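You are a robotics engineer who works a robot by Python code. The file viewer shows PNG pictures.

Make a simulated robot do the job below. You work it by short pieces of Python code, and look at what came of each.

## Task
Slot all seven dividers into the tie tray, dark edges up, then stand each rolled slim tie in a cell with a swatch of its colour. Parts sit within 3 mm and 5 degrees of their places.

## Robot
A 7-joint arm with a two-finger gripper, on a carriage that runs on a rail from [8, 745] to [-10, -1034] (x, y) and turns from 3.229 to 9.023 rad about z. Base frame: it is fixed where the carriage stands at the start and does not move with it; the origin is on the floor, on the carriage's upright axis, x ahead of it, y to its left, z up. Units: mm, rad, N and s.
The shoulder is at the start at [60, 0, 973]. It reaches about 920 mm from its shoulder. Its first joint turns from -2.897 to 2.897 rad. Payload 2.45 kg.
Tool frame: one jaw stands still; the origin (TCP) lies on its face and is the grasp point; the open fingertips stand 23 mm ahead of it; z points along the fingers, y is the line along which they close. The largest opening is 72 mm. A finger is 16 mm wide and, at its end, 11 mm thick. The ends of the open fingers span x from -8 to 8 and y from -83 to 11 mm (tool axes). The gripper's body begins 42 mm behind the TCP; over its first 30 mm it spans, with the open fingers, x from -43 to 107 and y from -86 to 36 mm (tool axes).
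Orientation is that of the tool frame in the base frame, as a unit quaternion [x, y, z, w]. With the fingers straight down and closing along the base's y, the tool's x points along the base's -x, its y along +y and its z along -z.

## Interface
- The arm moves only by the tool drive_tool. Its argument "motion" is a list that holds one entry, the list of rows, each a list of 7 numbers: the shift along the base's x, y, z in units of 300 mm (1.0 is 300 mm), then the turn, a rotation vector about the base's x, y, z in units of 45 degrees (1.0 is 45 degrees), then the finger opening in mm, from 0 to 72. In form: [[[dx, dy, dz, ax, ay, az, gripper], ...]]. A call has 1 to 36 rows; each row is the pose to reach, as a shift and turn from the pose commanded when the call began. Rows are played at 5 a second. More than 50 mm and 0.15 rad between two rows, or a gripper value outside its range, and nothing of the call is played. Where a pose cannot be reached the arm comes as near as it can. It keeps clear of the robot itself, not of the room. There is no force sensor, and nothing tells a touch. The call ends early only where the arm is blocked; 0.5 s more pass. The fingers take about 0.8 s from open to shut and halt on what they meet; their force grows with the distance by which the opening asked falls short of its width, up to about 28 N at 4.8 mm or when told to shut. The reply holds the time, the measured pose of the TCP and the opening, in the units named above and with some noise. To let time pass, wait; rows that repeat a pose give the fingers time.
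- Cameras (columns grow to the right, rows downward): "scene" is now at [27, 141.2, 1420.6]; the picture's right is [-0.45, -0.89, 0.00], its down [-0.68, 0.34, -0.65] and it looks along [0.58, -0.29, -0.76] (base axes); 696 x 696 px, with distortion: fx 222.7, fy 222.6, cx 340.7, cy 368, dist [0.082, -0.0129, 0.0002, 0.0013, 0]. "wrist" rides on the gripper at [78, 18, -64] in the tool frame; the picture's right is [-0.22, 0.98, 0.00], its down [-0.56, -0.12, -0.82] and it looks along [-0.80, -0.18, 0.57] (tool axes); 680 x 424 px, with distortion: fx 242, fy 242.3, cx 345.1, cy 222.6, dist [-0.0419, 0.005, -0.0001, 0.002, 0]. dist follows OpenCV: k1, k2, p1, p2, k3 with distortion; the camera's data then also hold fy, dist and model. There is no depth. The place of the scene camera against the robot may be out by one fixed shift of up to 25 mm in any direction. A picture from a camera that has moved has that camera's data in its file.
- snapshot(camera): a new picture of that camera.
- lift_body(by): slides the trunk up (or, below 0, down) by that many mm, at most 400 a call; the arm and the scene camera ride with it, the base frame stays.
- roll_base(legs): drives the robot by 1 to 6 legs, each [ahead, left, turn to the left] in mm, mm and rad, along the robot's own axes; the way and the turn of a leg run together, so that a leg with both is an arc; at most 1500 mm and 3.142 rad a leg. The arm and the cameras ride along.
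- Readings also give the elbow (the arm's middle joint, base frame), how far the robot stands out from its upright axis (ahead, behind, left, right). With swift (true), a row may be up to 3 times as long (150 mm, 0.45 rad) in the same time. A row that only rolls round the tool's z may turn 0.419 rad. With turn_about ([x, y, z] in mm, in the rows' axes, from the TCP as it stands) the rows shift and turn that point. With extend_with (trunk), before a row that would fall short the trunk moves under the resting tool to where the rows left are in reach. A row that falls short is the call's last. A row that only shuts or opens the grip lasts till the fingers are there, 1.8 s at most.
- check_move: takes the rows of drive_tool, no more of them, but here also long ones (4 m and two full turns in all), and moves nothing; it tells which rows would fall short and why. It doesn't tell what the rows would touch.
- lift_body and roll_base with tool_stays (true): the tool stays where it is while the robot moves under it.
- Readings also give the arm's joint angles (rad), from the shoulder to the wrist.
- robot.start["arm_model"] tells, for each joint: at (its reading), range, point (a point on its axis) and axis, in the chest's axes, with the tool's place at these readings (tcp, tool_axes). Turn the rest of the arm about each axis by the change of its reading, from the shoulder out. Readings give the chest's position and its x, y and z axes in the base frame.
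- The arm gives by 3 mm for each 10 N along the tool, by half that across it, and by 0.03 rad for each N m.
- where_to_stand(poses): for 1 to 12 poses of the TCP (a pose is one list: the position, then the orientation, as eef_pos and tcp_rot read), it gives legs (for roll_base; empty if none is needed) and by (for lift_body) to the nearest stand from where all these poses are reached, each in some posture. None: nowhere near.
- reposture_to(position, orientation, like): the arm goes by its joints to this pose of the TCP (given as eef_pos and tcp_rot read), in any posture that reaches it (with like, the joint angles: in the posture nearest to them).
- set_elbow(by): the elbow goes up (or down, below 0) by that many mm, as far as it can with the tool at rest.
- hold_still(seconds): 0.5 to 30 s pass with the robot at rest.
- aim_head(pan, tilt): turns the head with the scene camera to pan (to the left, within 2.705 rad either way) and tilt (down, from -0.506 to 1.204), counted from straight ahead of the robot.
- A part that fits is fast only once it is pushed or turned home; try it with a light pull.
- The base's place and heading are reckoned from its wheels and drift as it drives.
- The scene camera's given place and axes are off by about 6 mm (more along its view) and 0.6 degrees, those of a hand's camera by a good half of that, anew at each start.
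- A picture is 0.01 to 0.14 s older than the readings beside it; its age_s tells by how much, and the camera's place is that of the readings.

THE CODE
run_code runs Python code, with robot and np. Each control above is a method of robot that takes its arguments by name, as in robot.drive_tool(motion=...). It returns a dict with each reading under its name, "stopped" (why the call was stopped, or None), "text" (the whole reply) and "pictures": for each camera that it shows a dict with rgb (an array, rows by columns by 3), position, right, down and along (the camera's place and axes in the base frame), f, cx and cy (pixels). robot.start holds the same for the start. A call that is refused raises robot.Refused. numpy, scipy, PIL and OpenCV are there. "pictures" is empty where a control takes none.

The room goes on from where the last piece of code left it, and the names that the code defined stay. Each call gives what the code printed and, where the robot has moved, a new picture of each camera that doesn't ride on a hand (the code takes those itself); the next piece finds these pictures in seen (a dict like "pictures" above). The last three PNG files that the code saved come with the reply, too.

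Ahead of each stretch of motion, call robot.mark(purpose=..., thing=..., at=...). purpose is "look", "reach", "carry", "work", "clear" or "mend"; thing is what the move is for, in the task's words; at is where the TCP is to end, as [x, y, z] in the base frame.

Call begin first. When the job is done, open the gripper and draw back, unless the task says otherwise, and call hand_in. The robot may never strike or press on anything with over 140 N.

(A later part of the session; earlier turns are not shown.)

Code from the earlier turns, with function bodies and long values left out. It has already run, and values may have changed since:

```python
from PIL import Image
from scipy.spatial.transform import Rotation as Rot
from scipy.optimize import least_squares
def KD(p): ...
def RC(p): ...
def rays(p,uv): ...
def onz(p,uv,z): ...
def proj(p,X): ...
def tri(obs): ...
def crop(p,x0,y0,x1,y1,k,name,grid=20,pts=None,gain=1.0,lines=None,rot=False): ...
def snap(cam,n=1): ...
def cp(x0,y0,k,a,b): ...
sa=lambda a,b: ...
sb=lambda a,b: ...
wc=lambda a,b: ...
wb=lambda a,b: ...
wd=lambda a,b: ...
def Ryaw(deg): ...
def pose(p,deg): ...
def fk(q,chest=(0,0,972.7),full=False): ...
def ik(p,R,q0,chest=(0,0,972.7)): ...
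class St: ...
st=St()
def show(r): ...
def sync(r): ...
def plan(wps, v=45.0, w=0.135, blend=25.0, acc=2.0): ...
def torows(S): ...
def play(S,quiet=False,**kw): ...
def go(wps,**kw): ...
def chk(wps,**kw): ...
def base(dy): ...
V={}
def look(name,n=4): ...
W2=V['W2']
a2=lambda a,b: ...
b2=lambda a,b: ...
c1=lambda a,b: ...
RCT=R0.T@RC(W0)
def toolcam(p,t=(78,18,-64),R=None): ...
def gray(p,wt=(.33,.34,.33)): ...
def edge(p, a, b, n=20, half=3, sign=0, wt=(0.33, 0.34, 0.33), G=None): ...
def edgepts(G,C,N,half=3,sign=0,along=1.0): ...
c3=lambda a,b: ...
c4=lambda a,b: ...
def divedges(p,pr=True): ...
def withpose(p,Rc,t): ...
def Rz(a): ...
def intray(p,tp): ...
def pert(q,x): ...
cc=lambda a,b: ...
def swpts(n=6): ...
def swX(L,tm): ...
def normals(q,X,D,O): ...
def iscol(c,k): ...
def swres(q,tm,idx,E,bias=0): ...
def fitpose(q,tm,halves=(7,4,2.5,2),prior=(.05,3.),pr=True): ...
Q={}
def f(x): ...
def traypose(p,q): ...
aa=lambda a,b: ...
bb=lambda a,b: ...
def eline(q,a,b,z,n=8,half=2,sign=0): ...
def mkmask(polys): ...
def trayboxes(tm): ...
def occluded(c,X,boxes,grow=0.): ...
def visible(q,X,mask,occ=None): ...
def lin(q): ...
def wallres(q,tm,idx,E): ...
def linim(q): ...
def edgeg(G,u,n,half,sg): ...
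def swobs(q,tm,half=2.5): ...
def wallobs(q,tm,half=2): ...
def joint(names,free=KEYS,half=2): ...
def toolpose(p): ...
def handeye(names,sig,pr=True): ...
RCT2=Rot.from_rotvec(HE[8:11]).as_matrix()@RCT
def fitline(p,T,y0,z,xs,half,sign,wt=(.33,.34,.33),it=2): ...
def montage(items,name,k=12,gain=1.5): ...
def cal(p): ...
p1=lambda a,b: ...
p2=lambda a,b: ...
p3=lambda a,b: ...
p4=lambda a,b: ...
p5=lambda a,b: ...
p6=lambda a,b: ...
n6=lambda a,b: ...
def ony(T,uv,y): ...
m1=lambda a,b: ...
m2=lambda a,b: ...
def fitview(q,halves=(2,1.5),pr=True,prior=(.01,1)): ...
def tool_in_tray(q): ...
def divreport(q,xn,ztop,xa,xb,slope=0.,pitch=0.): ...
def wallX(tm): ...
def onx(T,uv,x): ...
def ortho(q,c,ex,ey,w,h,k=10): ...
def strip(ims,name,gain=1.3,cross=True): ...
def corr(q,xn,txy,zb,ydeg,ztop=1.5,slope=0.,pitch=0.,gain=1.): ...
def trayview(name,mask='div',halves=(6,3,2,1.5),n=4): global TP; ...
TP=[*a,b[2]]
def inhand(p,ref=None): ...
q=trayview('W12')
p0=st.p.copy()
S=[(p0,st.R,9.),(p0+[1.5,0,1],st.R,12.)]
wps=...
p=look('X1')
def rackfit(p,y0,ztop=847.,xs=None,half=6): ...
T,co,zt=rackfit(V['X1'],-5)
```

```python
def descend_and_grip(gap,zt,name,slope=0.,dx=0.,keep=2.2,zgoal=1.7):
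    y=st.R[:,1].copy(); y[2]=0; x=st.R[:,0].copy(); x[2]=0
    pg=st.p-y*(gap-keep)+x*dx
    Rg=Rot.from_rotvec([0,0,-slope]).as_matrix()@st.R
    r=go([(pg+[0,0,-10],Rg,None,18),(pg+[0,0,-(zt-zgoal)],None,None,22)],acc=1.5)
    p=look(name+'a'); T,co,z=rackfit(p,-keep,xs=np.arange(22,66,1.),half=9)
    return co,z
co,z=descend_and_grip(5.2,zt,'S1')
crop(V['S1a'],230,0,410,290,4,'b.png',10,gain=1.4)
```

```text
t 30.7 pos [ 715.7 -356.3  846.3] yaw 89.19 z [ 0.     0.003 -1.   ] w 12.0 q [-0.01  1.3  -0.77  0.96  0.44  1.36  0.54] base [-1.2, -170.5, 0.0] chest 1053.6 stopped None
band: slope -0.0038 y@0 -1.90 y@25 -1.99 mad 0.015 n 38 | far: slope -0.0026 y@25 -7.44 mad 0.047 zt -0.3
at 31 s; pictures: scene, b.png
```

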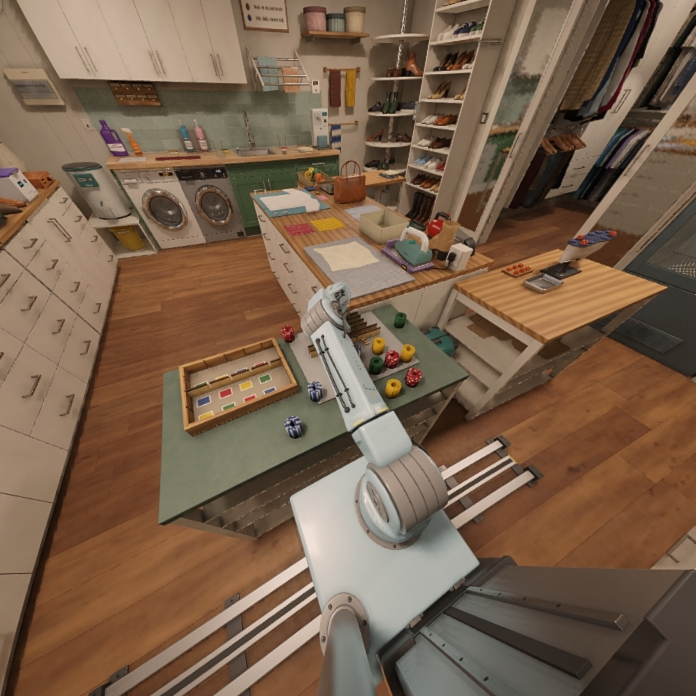

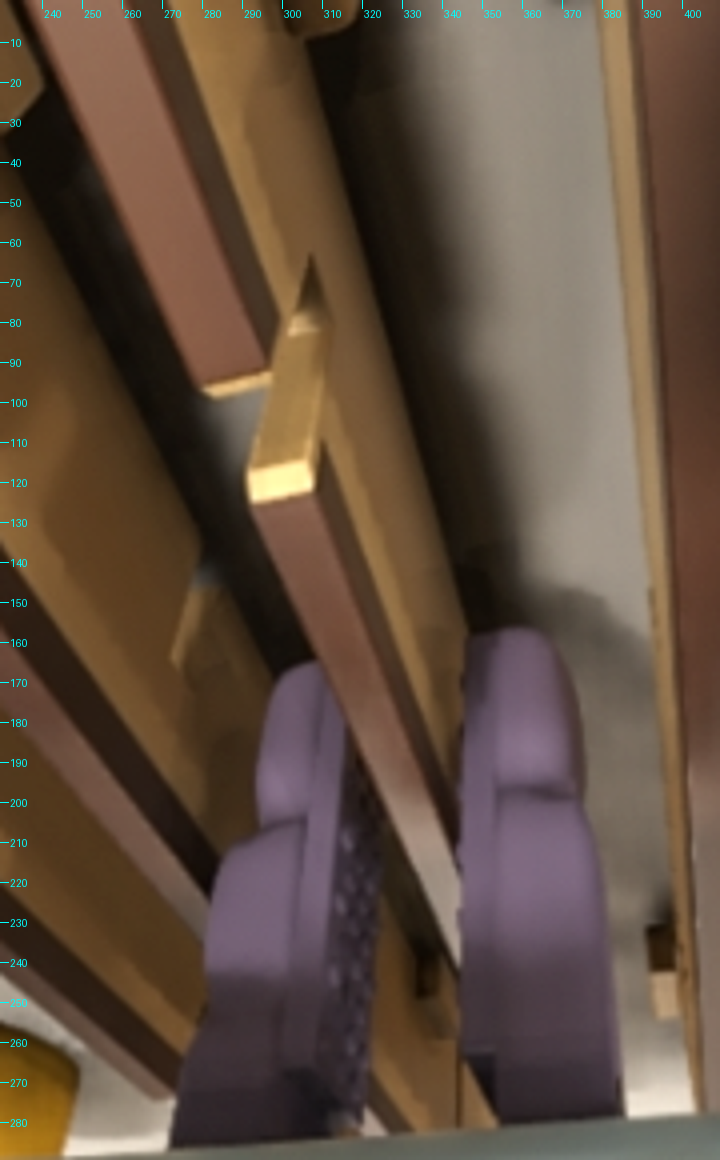

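```python
def closeon(gap):
    y=st.R[:,1].copy(); y[2]=0; pg=st.p-y*(gap-.3)
    return play([(pg,st.R,8.),(pg,st.R,0.),(pg,st.R,0.)])
def t2w(x,y,z): return np.array(TP[:3])+Rz(TP[3])@np.array([x,y,z])
def hoverpose(xn,txy,zb,ydeg,ztop):
    Rg=Ryaw(ydeg); pg=np.array([txy[0],txy[1],zb])-Rg@np.array([xn,-2.5,ztop+HD]); return t2w(*pg),Rz(TP[3])@Rg
HD=43.
TP=[554.2,224.0,805.3,0.0112]
closeon(2.0); look('S1b')
robot.mark(purpose='carry',thing='first short divider',at=[639,118,848])
p0=st.p.copy(); ph,Rh=hoverpose(47.3,(36.5,-109.5),52,180,0)
wps=[(p0+[0,0,30],st.R,0,20),(p0+[0,0,90],st.R,0,40),(ph+[5,-40,45],Rh,0),(ph+[0,0,20],Rh,0,35),(ph-[0,0,1],Rh,0,20)]
chk(wps); r=go(wps)
OCC=[((107,-305,0),(112,37,43))]
q=trayview('S1c')
crop(q,0,0,680,320,2,'a.png',0,pts=np.r_[q['wobs'][1],q['obs'][1]])
```

```text
t 31.5 pos [ 714.  -357.3  847. ] yaw 89.19 z [ 0.     0.003 -1.   ] w 4.8 q [-0.01  1.29 -0.77  0.97  0.44  1.36  0.53] base [-1.2, -170.5, 0.0] chest 1053.6 stopped None
20 rows; every row is in reach
t 35.8 pos [639.5 117.  899. ] yaw 180.46 z [ 0.    -0.002 -1.   ] w 4.8 q [-0.68  1.04 -0.46  1.2   0.15  1.17 -0.16] base [-1.2, -170.5, 0.0] chest 1054.2 stopped None
n 108 186 mad 0.089 dx [-4.72 -1.55 -0.26] dr [ 1.2 -2.   2.3] sd [0.04 0.06 0.04] [0.18 0.24 0.16]
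tray at [558.8 225.4 805.4] [-1.2  2.   8.9]
at 36 s; pictures: scene, a.png
```

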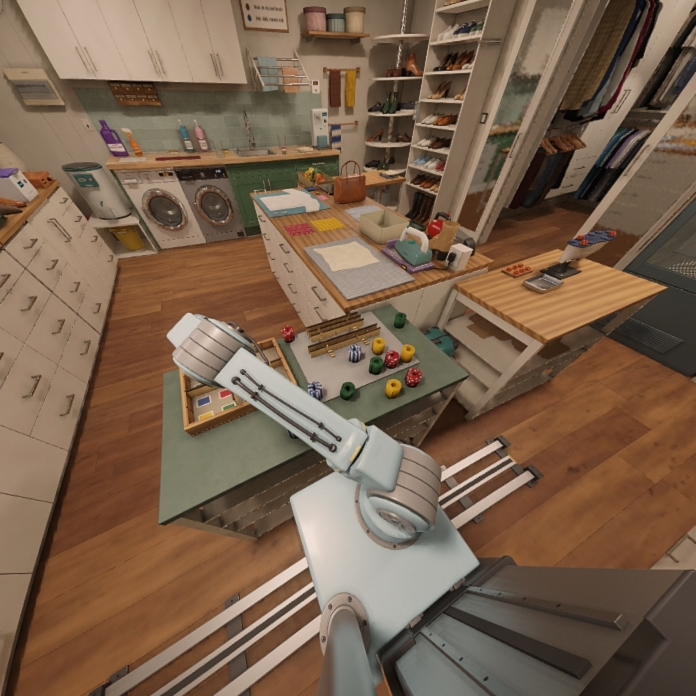

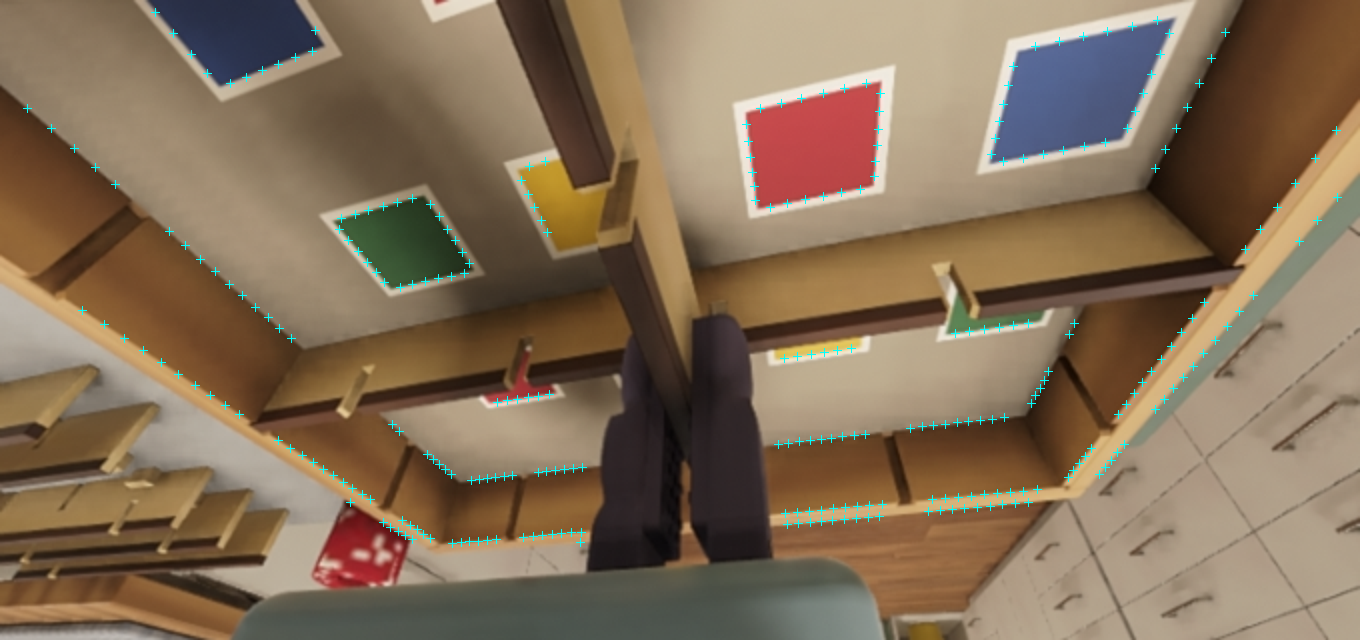

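```python
q=Q['S1c']
strip([ortho(q,(106.8,y,22),(0,-1,0),(0,0,1),w,60) for y,w in [(24,36),(-36.5,24),(-109.5,20),(-182.5,24),(-255.5,24),(-295,24)]],'a.png',1.4)
def handeye(names,sig,pr=True):
    def f(x):
        out=[]
        for k in names:
            pt,Rt=toolpose(V[k]); c=pt+Rt@(np.array([78,18,-64.])+x[5:8]); Rc=Rt@Rot.from_rotvec(x[8:11]).as_matrix()@RCT
            Rw=Rz(x[3]); out+=[(c-(Rw@Q[k]['position']*x[4]+x[:3]))/np.array(sig.get(k,(.5,.5,.5))), Rot.from_matrix(Rc@(Rw@RC(Q[k])).T).as_rotvec()/.0015]
        out+=[x[5:8]/2.5,x[8:11]/.005,[(x[4]-1)/.002]]
        return np.concatenate(out)
    r=least_squares(f,[558,222,811,.01,1,0,0,0,0,0,0],x_scale=[1,1,1,.01,.01,1,1,1,.01,.01,.01])
    sd=np.sqrt(np.diag(np.linalg.inv(r.jac.T@r.jac)))
    if pr:
        np.set_printoptions(suppress=True); print(r.x.round(4),'\nsd',sd.round(4),'\n',r.fun[:-7].reshape(-1,6).round(1))
    return r.x
HE2=handeye(['W0','W1','W6','W7','W8','W9','W10','W11','W12','S1c'],{'W0':(2,2.5,1.5),'W1':(1.5,1.5,1.5)})
montage([(V['S1b'],(270,50,340,140)),(V['S1c'],(270,50,340,140))],'b.png',k=10,gain=1.3)
```

```text
[556.0038 226.5545 805.5028   0.0122   0.9992   4.7445   1.2108  -0.0485
   0.0077  -0.0007  -0.0012] 
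sd [0.4647 0.4054 2.5109 0.0017 0.0012 0.3413 0.3871 2.498  0.0005 0.0005
 0.0017] 
 [[ 0.3 -0.2 -0.9  0.4 -0.4 -0.1]
 [-0.4  0.3 -0.2  0.3 -0.6  0.6]
 [ 0.2 -1.2 -0.2  0.3  0.1  0.4]
 [-0.8 -0.9 -0.4  0.5  0.3 -1.4]
 [ 0.8 -0.7 -0.3 -0.4  0.2  0.2]
 [-0.1 -0.4  0.2 -0.5  0.2 -0.6]
 [ 0.7  0.9  0.6 -0.3  0.5  0.3]
 [ 0.2  1.  -0.7  0.3 -0.4  0.3]
 [-1.1 -0.1  0.6  0.2 -0.8  2. ]
 [ 0.1  1.3  0.5 -0.8  1.2 -1.7]]
at 36 s; pictures: a.png, b.png
```

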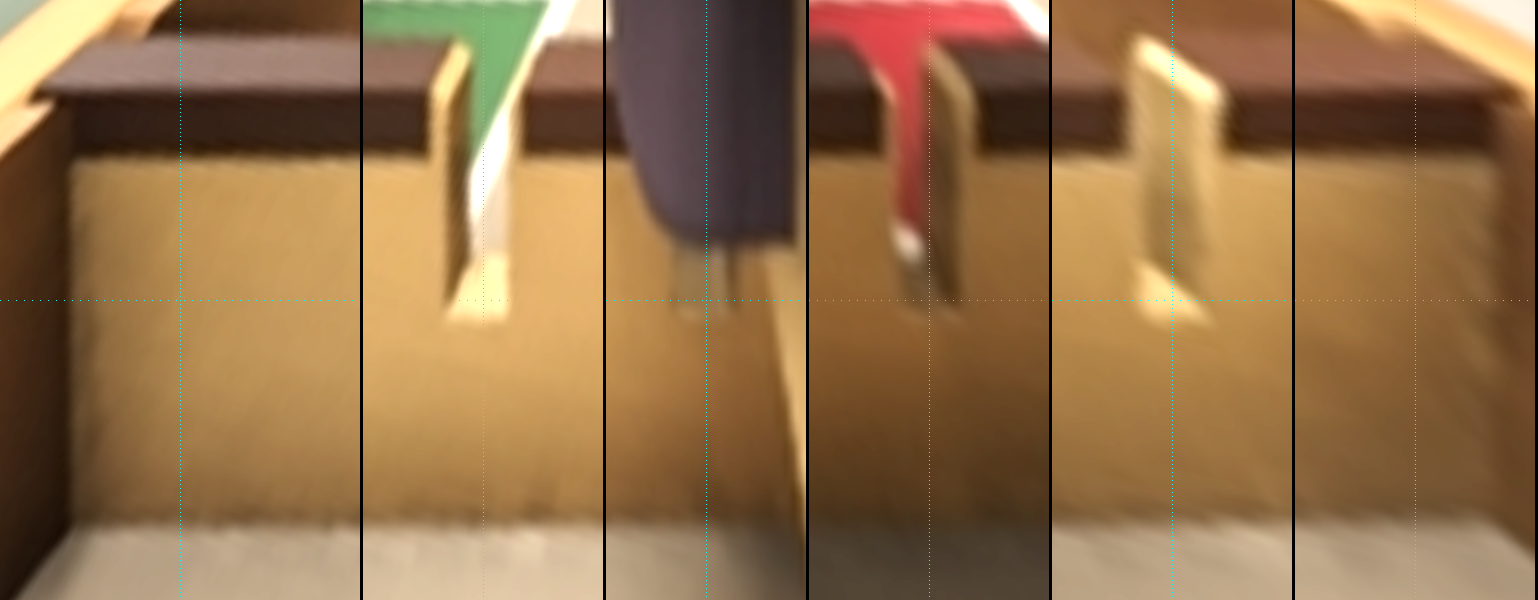

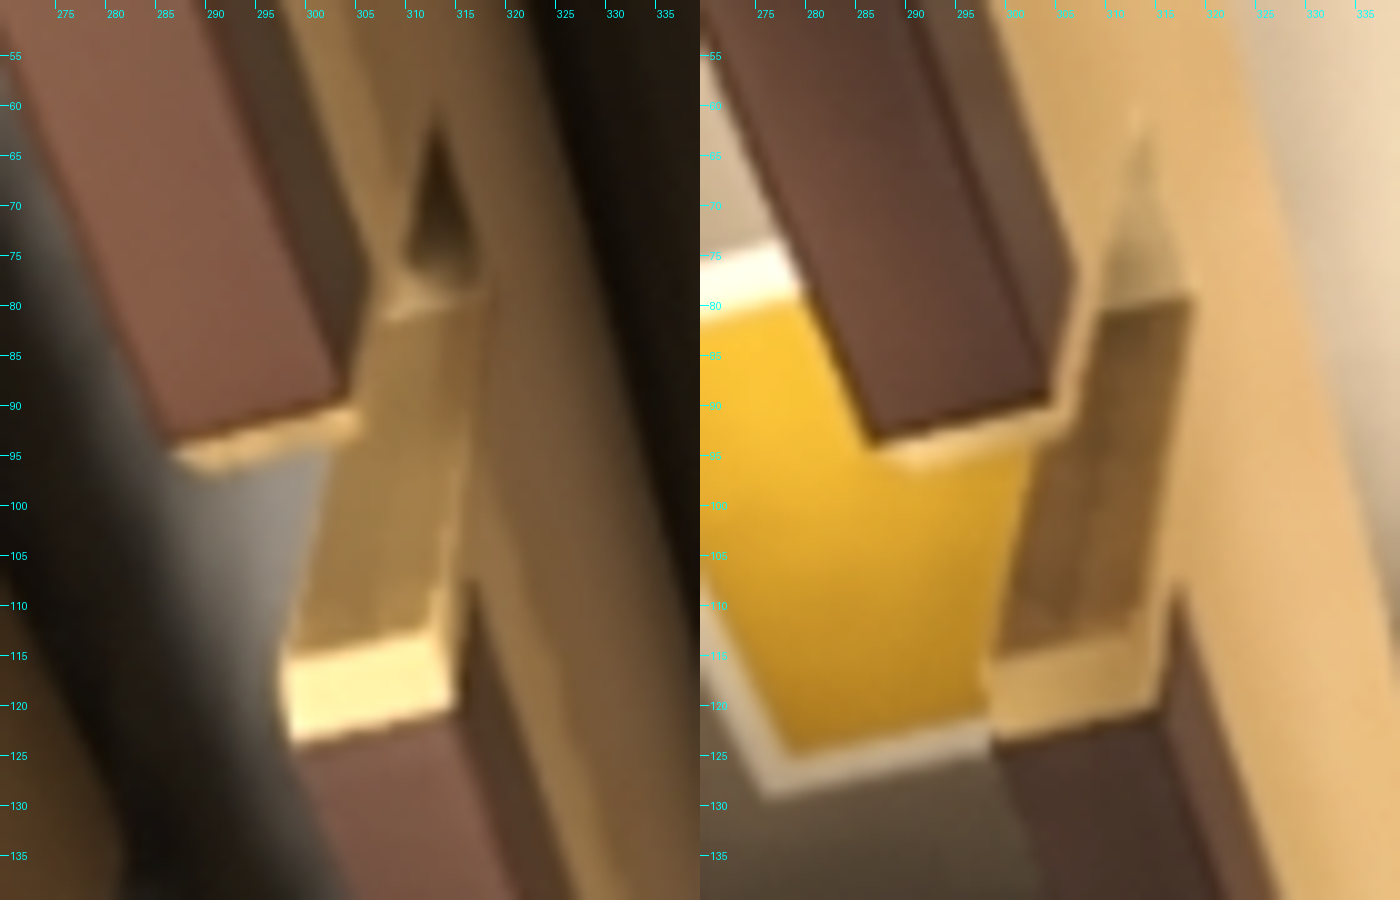

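```python
CT=np.array([82.7,17.7,-64.])
def hand(p,xn0,up=True,pr=True):
    T=toolcam(p,CT,RCT2)
    xs=np.array([x for x in np.arange(18,71,1.) if abs(x-xn0)>7 or not up])
    b=fitline(p,T,0.2,7.,xs[xs>20],7,1); zt0=(17.47/((17.7-np.polyval(b[0],47))/71.))-6-64
    f=fitline(p,T,-5.25,zt0,xs[xs>22],2.5,0); zt=22.95/((17.7-np.polyval(f[0],47))/(64+zt0))-64
    b=fitline(p,T,0.24,zt+6,xs[xs>20],1.5,1); f=fitline(p,T,-5.25,zt,xs[xs>22],1.5,0)
    o=fitline(p,T,0,zt+43,np.arange(5,58,1.),3,0,(0,0,1))
    if pr: print('ztop band %.2f far %.2f | slopes band %.4f far %.4f bot %.4f | y band %.2f bot %.2f | mad %.3f %.3f %.3f'%(zt0,zt,b[0][0],f[0][0],o[0][0],np.polyval(b[0],47),np.polyval(o[0],40),b[1],f[1],o[1]))
    xn=None
    if up:
        G=gray(p,(.5,.5,0)); ends=[]
        for sg in (1,-1):
            X=np.array([(xn0+sg*4.6,y,zt) for y in(-3.8,-2.5,-1.2)]); u,n=normals(T,X,np.tile([0,1.,0],(3,1)),np.tile([-sg,0,0.],(3,1)))
            e,a=edgepts(G,u,n,5,1); ends.append(onz(T,e,zt)[:,0])
        xn=np.mean([np.median(e) for e in ends])
        if pr: print('notch ends',np.round(ends,2).tolist(),'centre %.2f'%xn)
    return zt,xn,T
hand(V['W8'],22); zt,xn,T=hand(V['S1c'],50)
def divreport(q,xn,ztop,xa,xb,slope=0.,pitch=0.):
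    pt,Rt=tool_in_tray(q)
    P=lambda x,z:pt+Rt@np.array([x,-2.5+slope*x,z+pitch*x])
    print('notch top',P(xn,ztop).round(2),'ends(bottom)',P(xn+xa,ztop+43).round(2),P(xn+xb,ztop+43).round(2),'tool z',Rt[:,2].round(4),'x',Rt[:,0].round(4))
def corr(q,xn,txy,zb,ydeg,ztop=1.5,slope=0.,pitch=0.,gain=1.):
    pt,Rt=tool_in_tray(q)
    Rdiv=Rot.from_rotvec([0,-pitch,slope]).as_matrix(); Rg=Ryaw(ydeg)@Rdiv.T
    pg=np.array([txy[0],txy[1],zb])-Rg@np.array([xn,-2.5+slope*xn,ztop+43+pitch*xn])
    W=Rz(TP[3]); dr=Rot.from_matrix(Rg@Rt.T).as_rotvec()
    print('shift',(pg-pt).round(2),'turn mrad',(dr*1e3).round(1))
    return st.p+W@(pg-pt), Rot.from_rotvec(W@dr*gain).as_matrix()@st.R
divreport(Q['S1c'],xn,zt,73.5,-195.5); print(traypose(cal(V['S1c']),Q['S1c']))
```

```text
ztop band 2.97 far 2.99 | slopes band 0.0007 far 0.0019 bot -0.0003 | y band 0.23 bot 0.03 | mad 0.011 0.030 0.021
notch ends [[26.47, 26.08, 26.16], [17.01, 16.98, 16.97]] centre 21.57
ztop band 0.15 far 0.15 | slopes band 0.0004 far 0.0029 bot -0.0013 | y band 0.23 bot 0.12 | mad 0.010 0.020 0.046
notch ends [[54.19, 54.19, 54.21], [45.22, 45.23, 45.22]] centre 49.71
notch top [  31.05 -113.52   93.81] ends(bottom) [ -42.45 -113.21   50.81] [ 226.55 -114.5    50.8 ] tool z [-0.    -0.001 -1.   ] x [-1.      0.0048  0.    ]
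(array([556.09691996, 225.59351758, 805.45262198]), array([-0.00121173,  0.00203119,  0.00890496]))
at 36 s; pictures: none, as the robot has not moved
```

```python
TP=[556.1,225.6,805.4,0.0112]
pg,Rg=corr(Q['S1c'],xn,(36.5,-109.5),46.5,180,zt,slope=0.0005)
r=go([(pg,Rg,0,5)],acc=1)
q=trayview('S1d'); divreport(q,xn,zt,73.5,-195.5,0.0005)
```

```text
shift [ 5.44  4.26 -4.31] turn mrad [ 1.  -0.   5.3]
t 36.8 pos [644.6 121.4 896.2] yaw 180.80 z [ 0.    -0.004 -1.   ] w 4.8 q [-0.67  1.07 -0.45  1.15  0.14  1.2  -0.16] base [-1.2, -170.5, 0.0] chest 1054.2 stopped None
n 107 186 mad 0.093 dx [-0.13 -0.68 -0.2 ] dr [-0.5 -1.1 -0.4] sd [0.05 0.06 0.04] [0.18 0.26 0.22]
tray at [556.  226.3 805.6] [ 0.4  1.1 11.6]
notch top [  37.51 -109.92   89.86] ends(bottom) [ -36.01 -110.22   46.9 ] [ 232.99 -109.29   46.74] tool z [-0.0006 -0.0011 -1.    ] x [-1.     -0.004   0.0006]
at 37 s; pictures: scene
```

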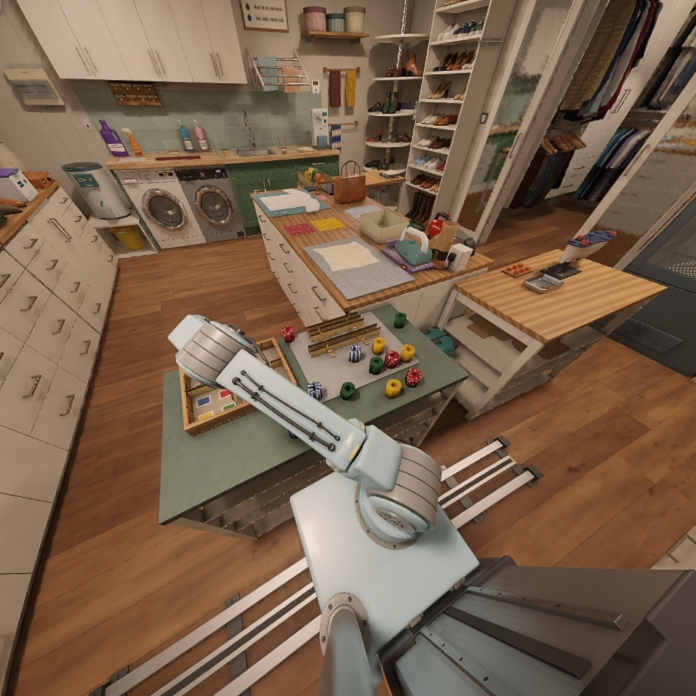

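```python
def start_in(q,xn,txy,ydeg,zt,name,xa,xb,slope=0.0005,up=True,zgo=35.,gain=.7):
    pt,Rt=tool_in_tray(q); zb=(pt+Rt@np.array([xn,-2.5,zt+43]))[2]
    pg,Rg=corr(q,xn,txy,zb,ydeg,zt,slope=slope,gain=gain); pg=st.p+(pg-st.p)*np.array([gain,gain,1])
    r=go([(pg+[0,0,-1],Rg,0,1.5),(pg+[0,0,zgo-zb],Rg,0,4)],acc=1)
    q=trayview(name); z2,x2,T=hand(V[name],xn,up); divreport(q,xn,zt,xa,xb,slope)
    pt,Rt=tool_in_tray(q); zb=(pt+Rt@np.array([xn,-2.5,zt+43]))[2]
    return q,zb,z2
def push_home(q,xn,txy,ydeg,zt,name,xa,xb,slope=0.0005,up=True,over=2.5):
    pt,Rt=tool_in_tray(q); zb=(pt+Rt@np.array([xn,-2.5,zt+43]))[2]
    pg,Rg=corr(q,xn,txy,zb,ydeg,zt,slope=slope,gain=.5); pg=st.p+(pg-st.p)*np.array([.6,.6,1])
    r=go([(pg+[0,0,-8],Rg,0,8),(pg+[0,0,-zb-over],Rg,0,10)],acc=1.5)
    q=trayview(name); z2,x2,T=hand(V[name],xn,up); divreport(q,xn if x2 is None else x2,z2,xa,xb,slope)
    return q
robot.mark(purpose='work',thing='first short divider',at=[644,121,849])
q,zb,z2=start_in(Q['S1d'],xn,(36.5,-109.5),180,zt,'S1e',73.5,-195.5)
if zb<37.5 and abs(z2-zt)<.4:
    q=push_home(q,xn,(36.5,-109.5),180,zt,'S1f',73.5,-195.5)
Image.fromarray(q['rgb']).resize((1360,848),Image.BICUBIC).save('a.png')
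```

```text
shift [-1.    0.25  0.03] turn mrad [ 1.1 -0.6 -3.5]
t 38.0 pos [645.3 120.8 885.4] yaw 180.69 z [ 0.002 -0.004 -1.   ] w 4.8 q [-0.67  1.09 -0.45  1.16  0.15  1.17 -0.15] base [-1.2, -170.5, 0.0] chest 1054.3 stopped None
n 90 179 mad 0.085 dx [ 0.29 -0.56  0.24] dr [ 0.6 -1.3  1.3] sd [0.03 0.05 0.04] [0.17 0.22 0.16]
tray at [555.7 226.1 805.1] [-0.7  1.3  9.9]
ztop band 0.46 far 0.33 | slopes band 0.0023 far 0.0058 bot 0.0002 | y band 0.26 bot 0.11 | mad 0.015 0.028 0.030
notch ends [[54.13, 54.13, 54.13], [45.13, 45.13, 45.17]] centre 49.63
notch top [  37.12 -109.18   78.29] ends(bottom) [ -36.34 -109.45   35.21] [ 232.66 -108.95   35.51] tool z [ 0.0011 -0.0033 -1.    ] x [-1.     -0.0024 -0.0011]
shift [-0.61 -0.42 -0.05] turn mrad [ 3.3  1.1 -1.9]
t 39.5 pos [644.5 120.4 849.8] yaw 181.03 z [-0.     0.006 -1.   ] w 4.8 q [-0.66  1.13 -0.42  1.16  0.19  1.1  -0.14] base [-1.2, -170.5, 0.0] chest 1055.0 stopped None
n 93 123 mad 0.126 dx [-0.25 -0.07 -0.46] dr [0.9 1.3 1.4] sd [0.03 0.05 0.04] [0.16 0.26 0.16]
tray at [556.6 225.6 805.8] [-0.9 -1.3  9.8]
ztop band 0.40 far 0.28 | slopes band 0.0020 far 0.0042 bot 0.0025 | y band 0.26 bot 0.21 | mad 0.016 0.017 0.048
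notch ends [[54.08, 54.06, 54.06], [45.08, 45.09, 45.08]] centre 49.57
notch top [  36.53 -110.41   42.57] ends(bottom) [ -37.05 -110.36   -0.3 ] [ 231.95 -109.51   -0.77] tool z [-0.0018  0.0065 -1.    ] x [-1.     -0.0037  0.0018]
at 40 s; pictures: scene, a.png
```

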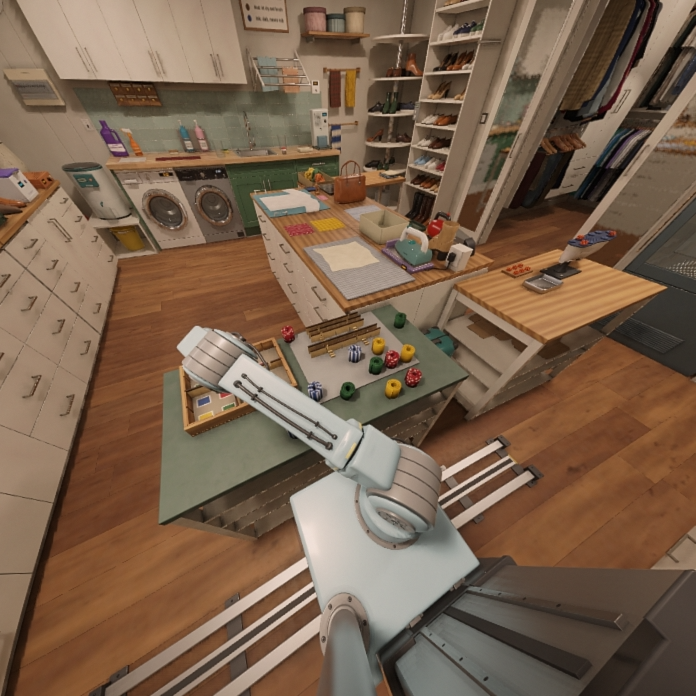

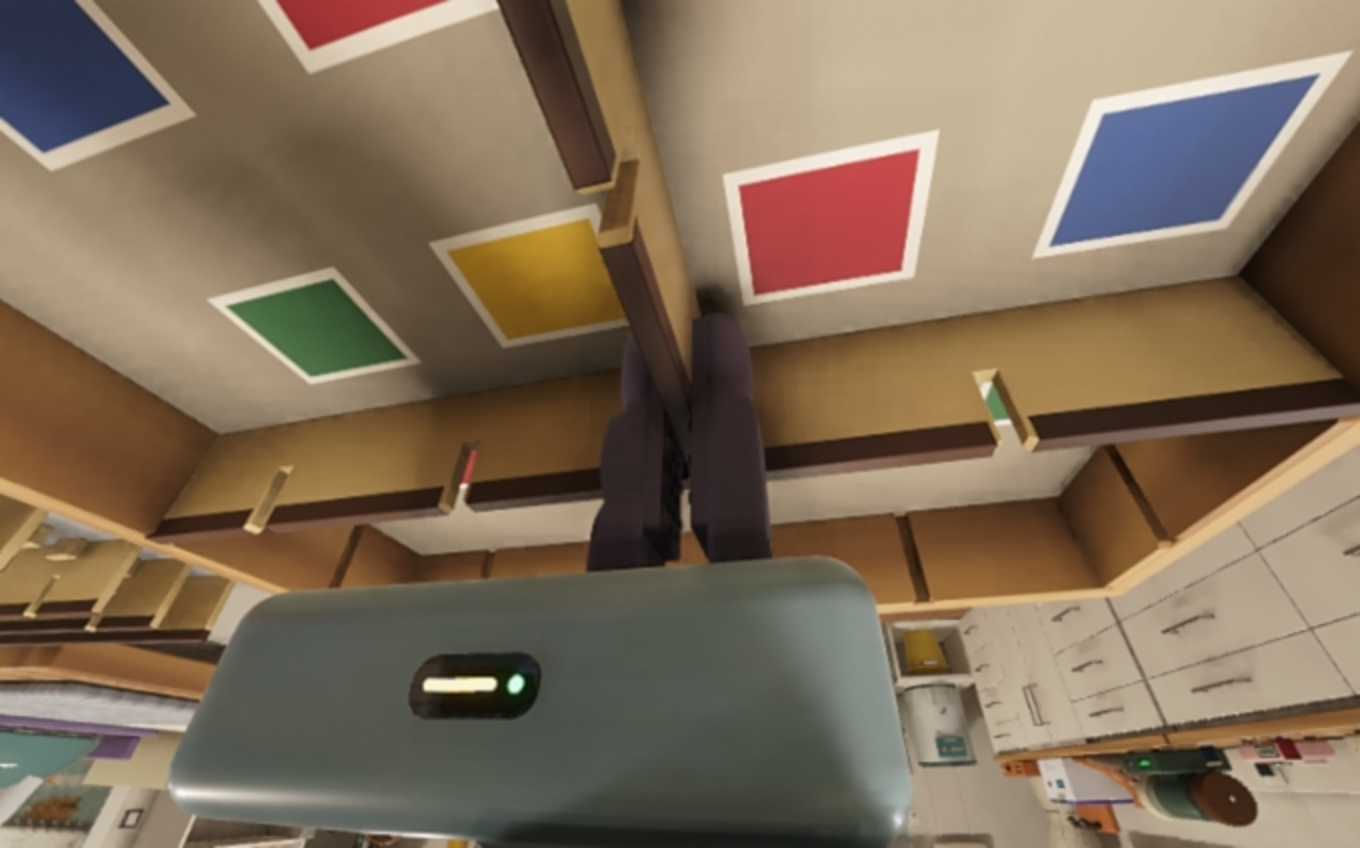

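```python
def release(g=12.):
    p0=st.p.copy(); y=st.R[:,1].copy(); y[2]=0
    return [(p0+[0,0,1.5],st.R,9.),(p0+1.5*y+[0,0,2.5],st.R,g)], p0+2*y
robot.mark(purpose='clear',thing='first short divider',at=[644,122,890])
S,p0=release(); play(S,quiet=True)
OCC.append(((-37,-112,0),(232,-107,43)))
robot.mark(purpose='reach',thing='second short divider',at=[766,-378,848])
wps=[(p0+[0,0,42],st.R,12,25),(p0+[5,-15,85],st.R,12),([760,-203,935],Ryaw(269.2),12)]
chk(wps); r=go(wps)
r=base(-175)
p=look('X2'); Image.fromarray(p['rgb']).resize((1360,848),Image.BICUBIC).save('a.png'); print(toolpose(p)[0])
```

```text
17 rows; every row is in reach
t 44.9 pos [ 760.9 -201.6  935.7] yaw 269.19 z [-0.001  0.007 -1.   ] w 11.9 q [ 0.03  1.14 -0.06  0.77 -0.36  1.47 -2.05] base [-1.2, -170.5, 0.0] chest 1052.0 stopped None
t 46.6 pos [ 759.8 -375.2  935.9] yaw 269.35 z [ 0.001  0.007 -1.   ] w 11.9 q [ 0.03  1.14 -0.06  0.76 -0.36  1.47 -2.05] base [-5.1, -343.8, 0.006] chest 1052.5 stopped None
[ 759.5551427  -375.19320784  935.42216495]
at 47 s; pictures: scene, a.png
```

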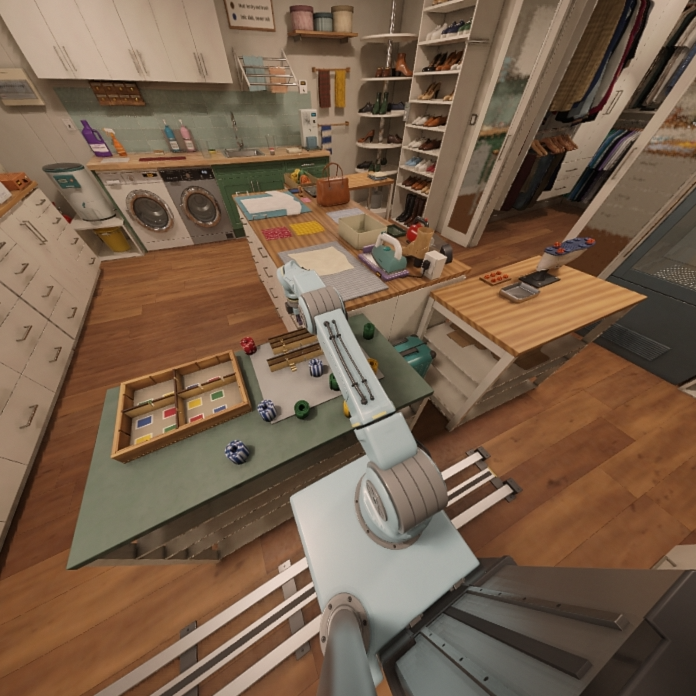

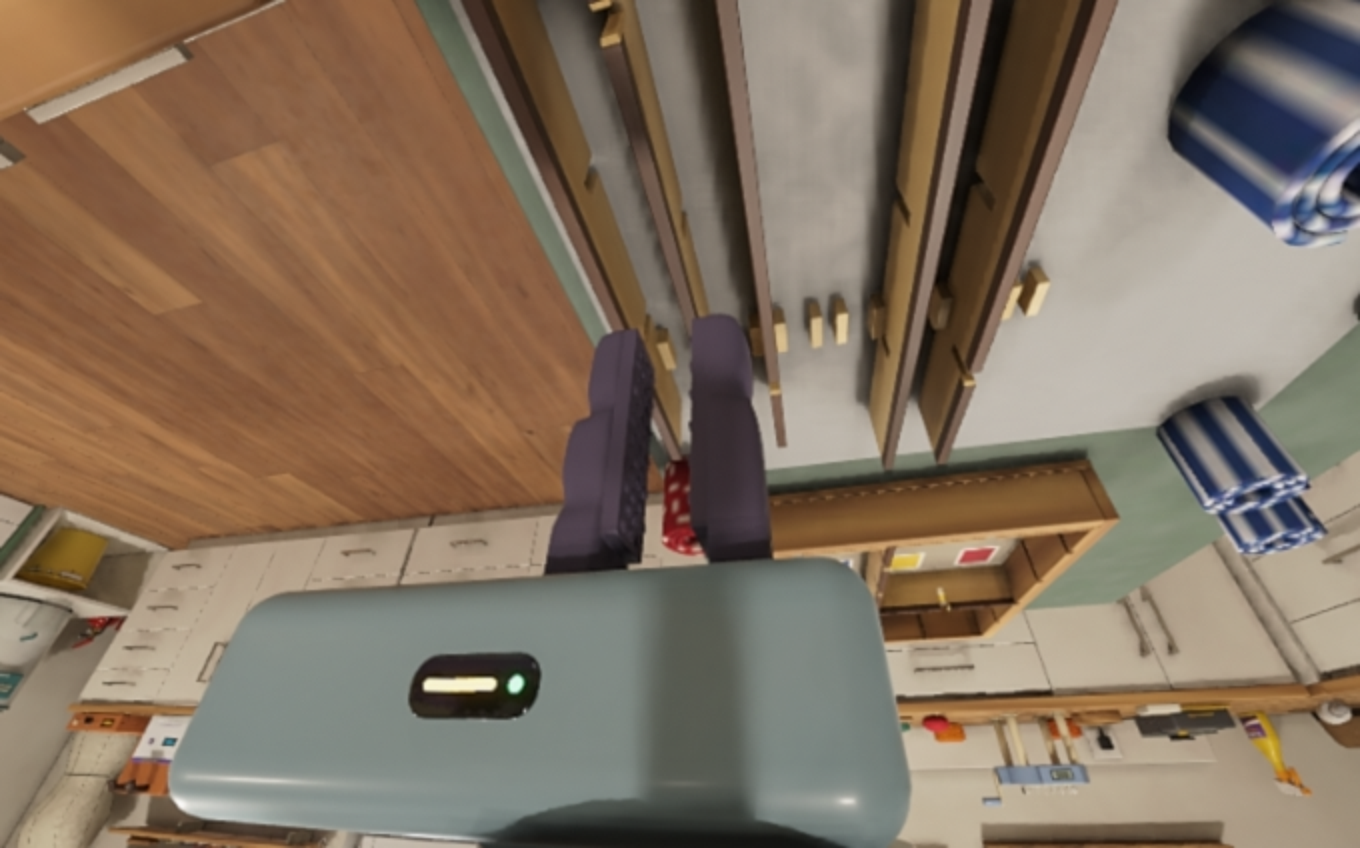

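```python
T,co,zt=rackfit(V['X2'],-7,xs=np.arange(-20,40,1.),half=5)
print(onz(T,[(600/2,4/2),(610/2,43/2)],zt))
# also the neighbours, for later
c=cal(V['X2'])
print('S4 notch',onz(c,[(590/2,191/2)],827).round(1),'L2 notch',onz(c,[(978/2,370/2),(968/2,385/2)],847).round(1),'ends',onz(c,[(889/2,467/2),(942/2,462/2),(782/2,445/2)],847).round(1))
st.R=Ryaw(269.35)
co,z=descend_and_grip(-np.polyval(co,0),zt,'S3',slope=co[0],dx=-0.0,keep=3.0,zgoal=2.5)
crop(V['S3a'],230,0,410,290,4,'b.png',10,gain=1.4)
```

```text
band: slope -0.0041 y@0 -9.36 y@25 -9.46 mad 0.030 n 60 | far: slope 0.0034 y@25 -14.11 mad 0.066 zt 88.4
[[ 56.07107608 -11.89854199  88.42216495]
 [ 48.06514299 -12.16837645  88.42216495]]
S4 notch [[ 797.4 -379.5  827. ]] L2 notch [[ 651.2 -272.8  847. ]
 [ 653.4 -262.9  847. ]] ends [[ 682.9 -195.1  847. ]
 [ 653.  -193.9  847. ]
 [ 743.  -232.3  847. ]]
t 48.3 pos [ 765.8 -374.6  850. ] yaw 269.35 z [-0.001  0.007 -1.   ] w 11.9 q [ 0.04  1.28 -0.04  0.72 -0.34  1.35 -2.  ] base [-3.6, -345.7, 0.006] chest 1053.6 stopped None
band: slope -0.0013 y@0 -2.54 y@25 -2.57 mad 0.020 n 38 | far: slope -0.0024 y@25 -8.04 mad 0.043 zt 2.5
at 48 s; pictures: scene, b.png
```

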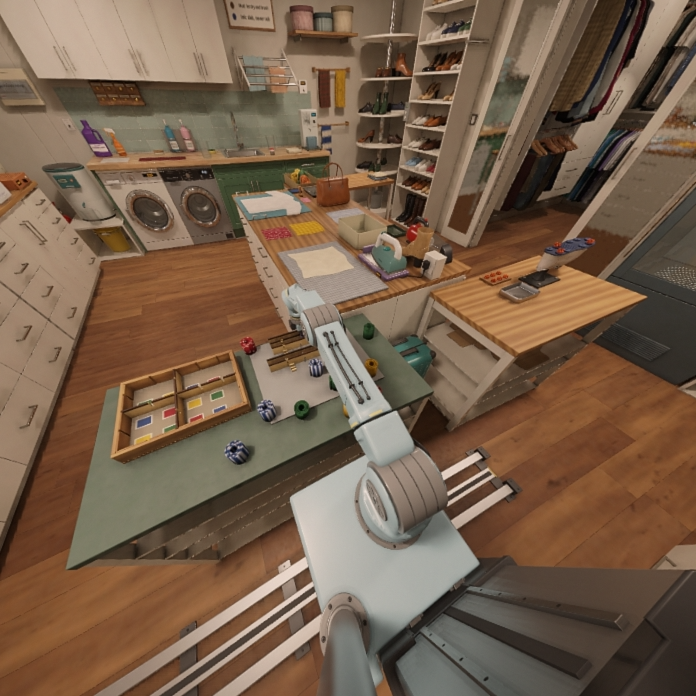

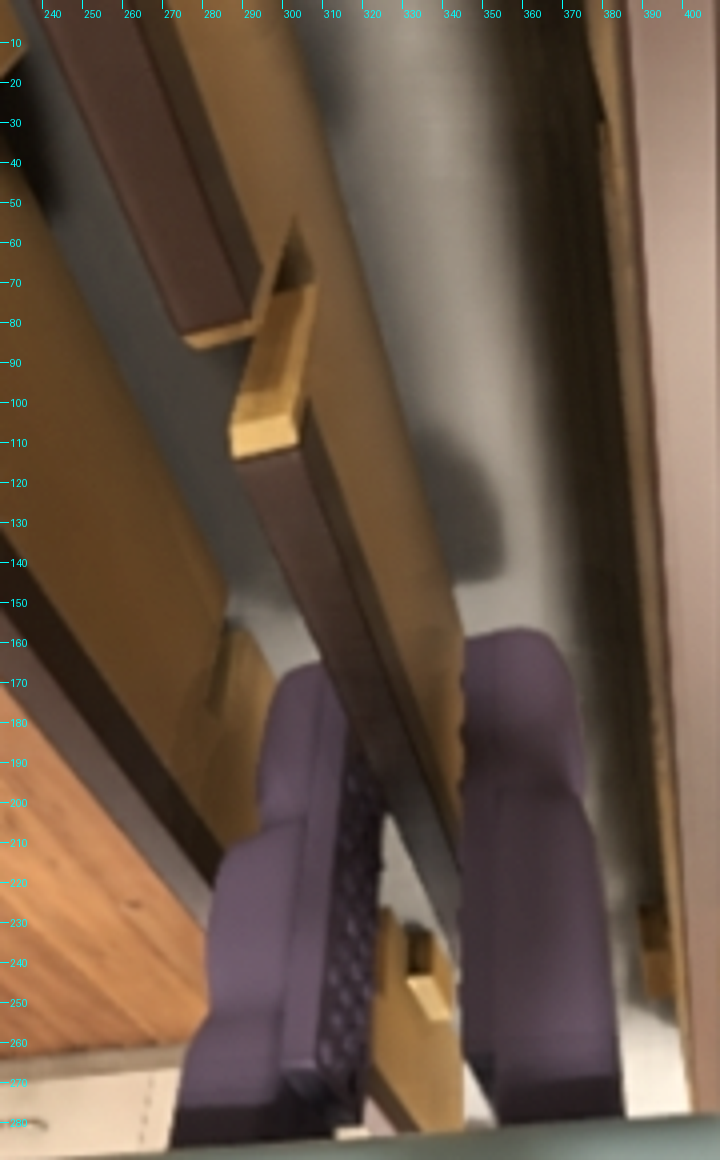

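```python
closeon(2.6); p=look('S3b'); zt,xn,T=hand(p,52.5)
robot.mark(purpose='carry',thing='second short divider',at=[648,-26,852])
p0=st.p.copy(); ph,Rh=hoverpose(xn,(36.5,-255.5),50,180,zt)
wps=[(p0+[0,0,30],st.R,0,20),(p0+[-3,0,85],st.R,0,40),(ph+[8,-35,42],Rh,0),(ph+[0,0,18],Rh,0,35),(ph-[0,0,1],Rh,0,20)]
chk(wps); r=go(wps)
q=trayview('S3c'); zt,xn,T=hand(V['S3c'],xn); divreport(q,xn,zt,73.5,-195.5,0.0005)
crop(q,0,0,680,320,2,'a.png',0,pts=np.r_[q['wobs'][1],q['obs'][1]])
```

```text
t 49.1 pos [ 768.8 -374.9  849.8] yaw 269.68 z [ 0.     0.006 -1.   ] w 4.7 q [ 0.04  1.29 -0.04  0.7  -0.34  1.36 -2.01] base [-3.6, -345.7, 0.006] chest 1053.6 stopped None
ztop band 3.55 far 3.34 | slopes band 0.0027 far 0.0021 bot 0.0006 | y band 0.28 bot 0.19 | mad 0.014 0.032 0.053
notch ends [[56.02, 56.01, 56.01], [47.02, 47.03, 47.02]] centre 51.52
19 rows; every row is in reach
t 53.4 pos [647.4 -28.  900.6] yaw 180.80 z [ 0.004 -0.002 -1.   ] w 4.7 q [-0.67  1.09 -0.4   1.05  0.06  1.25 -0.09] base [-3.6, -345.7, 0.006] chest 1052.6 stopped None
n 59 146 mad 0.065 dx [-0.53 -0.42  0.5 ] dr [0.7 1.3 0.2] sd [0.07 0.09 0.05] [0.35 0.31 0.44]
tray at [556.9 225.9 804.7] [-0.7 -1.3 11. ]
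ztop band 3.04 far 3.51 | slopes band -0.0008 far -0.0087 bot -0.0005 | y band 0.11 bot 0.04 | mad 0.012 0.055 0.025
notch ends [[55.94, 55.93, 55.93], [46.9, 46.92, 46.92]] centre 51.43
notch top [  36.73 -258.     90.23] ends(bottom) [ -36.71 -258.1    47.12] [ 232.29 -257.78   47.52] tool z [ 0.0015 -0.0003 -1.    ] x [-1.     -0.0017 -0.0015]
at 53 s; pictures: scene, a.png
```

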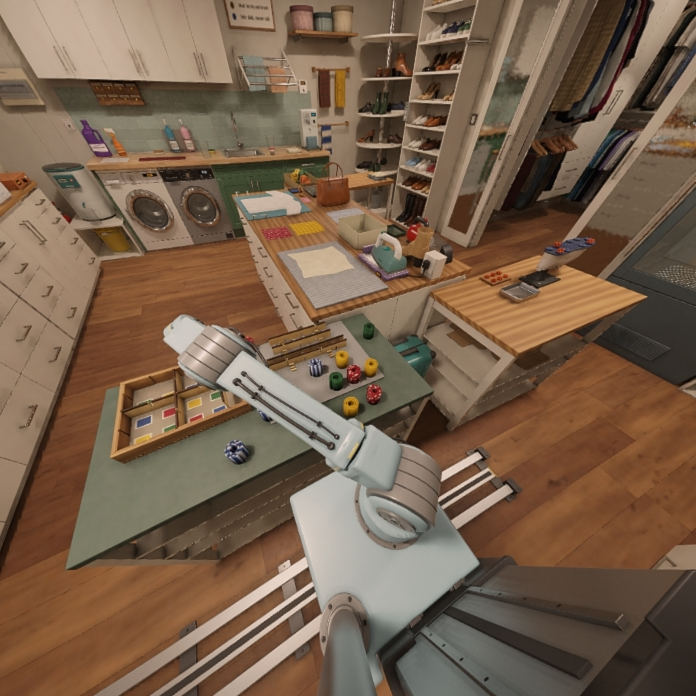

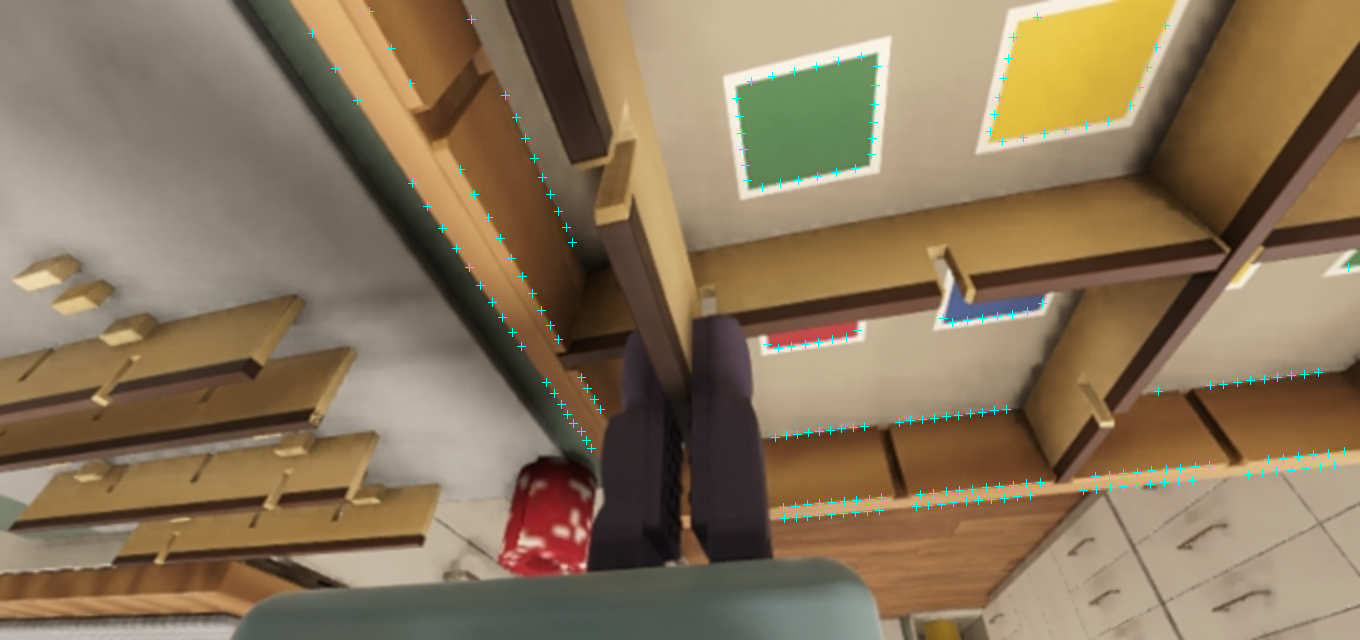

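```python
zt=3.2
robot.mark(purpose='work',thing='second short divider',at=[647,-26,852])
q,zb,z2=start_in(Q['S3c'],xn,(36.5,-255.5),180,zt,'S3d',73.5,-195.5,slope=0.,gain=.9)
if zb<37.5 and abs(z2-zt)<.7:
    q=push_home(q,xn,(36.5,-255.5),180,zt,'S3e',73.5,-195.5,slope=0.)
Image.fromarray(q['rgb']).resize((1360,848),Image.BICUBIC).save('a.png')
```

```text
shift [-0.22  2.44 -0.08] turn mrad [ 0.3  1.5 -1.7]
t 55.0 pos [648.1 -24.5 888.7] yaw 180.80 z [-0.004 -0.    -1.   ] w 4.7 q [-0.66  1.11 -0.4   1.04  0.06  1.25 -0.08] base [-3.6, -345.7, 0.006] chest 1052.6 stopped None
n 58 146 mad 0.071 dx [-0.03 -0.03 -0.26] dr [0.3 1.  1.7] sd [0.07 0.08 0.04] [0.34 0.32 0.51]
tray at [556.7 225.6 805.6] [-0.3 -1.   9.5]
ztop band 1.23 far 1.55 | slopes band -0.0099 far -0.0228 bot -0.0059 | y band 0.15 bot 0.15 | mad 0.011 0.030 0.038
notch ends [[54.83, 54.84, 54.82], [45.99, 46.03, 46.0]] centre 50.41
notch top [  36.95 -255.8    80.07] ends(bottom) [ -36.8  -255.88   37.5 ] [ 232.2  -255.52   35.95] tool z [-0.0058  0.0004 -1.    ] x [-1.     -0.0013  0.0058]
at 55 s; pictures: scene, a.png
```

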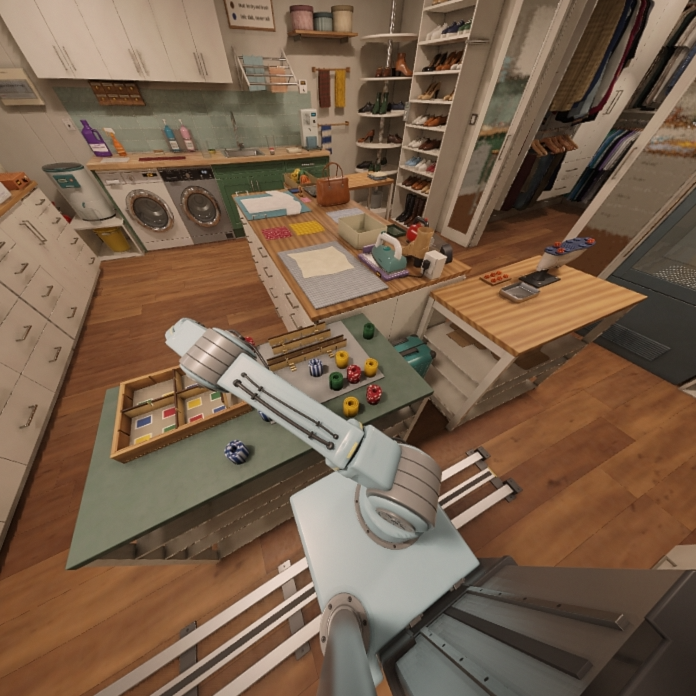

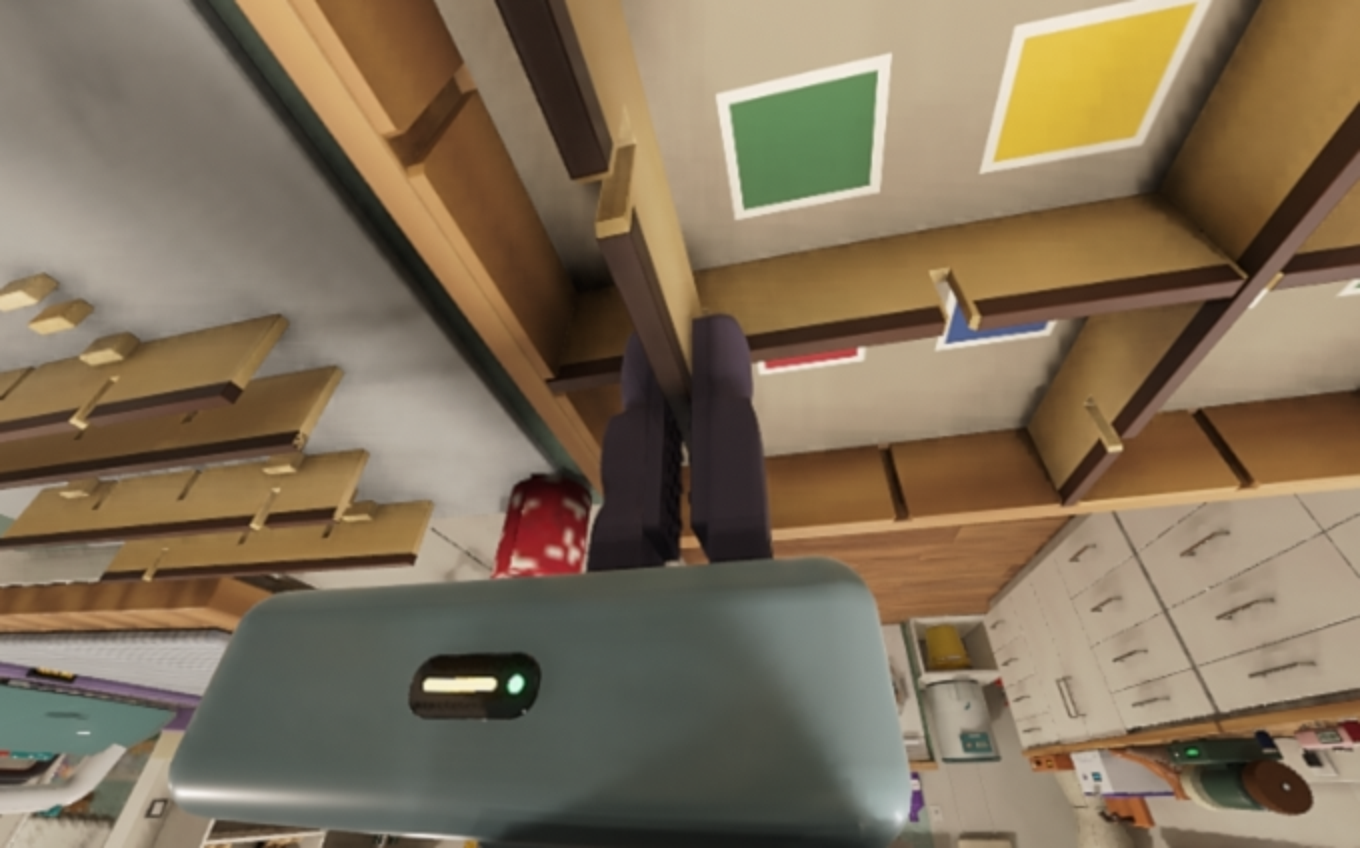

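```python
c2_=cal(W2); dv=np.array([.012,1,0]); dn=np.array([1,-.012,0])
def rule(im,k=10):
    im=im.copy(); 
    for a in range(0,im.shape[1],10*k): im[:12,a]=(0,255,255)
    return im
ims=[rule(ortho(c2_,(x,y,847),dv,dn,150,16)) for x,y in [(621.8,-470),(651,-470),(680,-470),(709.8,-440),(769.5,-440),(798.5,-440)]]
Image.fromarray(np.clip(np.concatenate([np.pad(i,((0,4),(0,0),(0,0))) for i in ims])*1.4,0,255).astype(np.uint8)).save('a.png')
montage([(V['S3c'],(270,40,340,140)),(V['S3d'],(270,40,340,140))],'b.png',k=10,gain=1.3)
crop(snap('scene',6),190,335,290,435,12,'c.png',10)
```

```text
at 55 s; pictures: a.png, b.png, c.png
```

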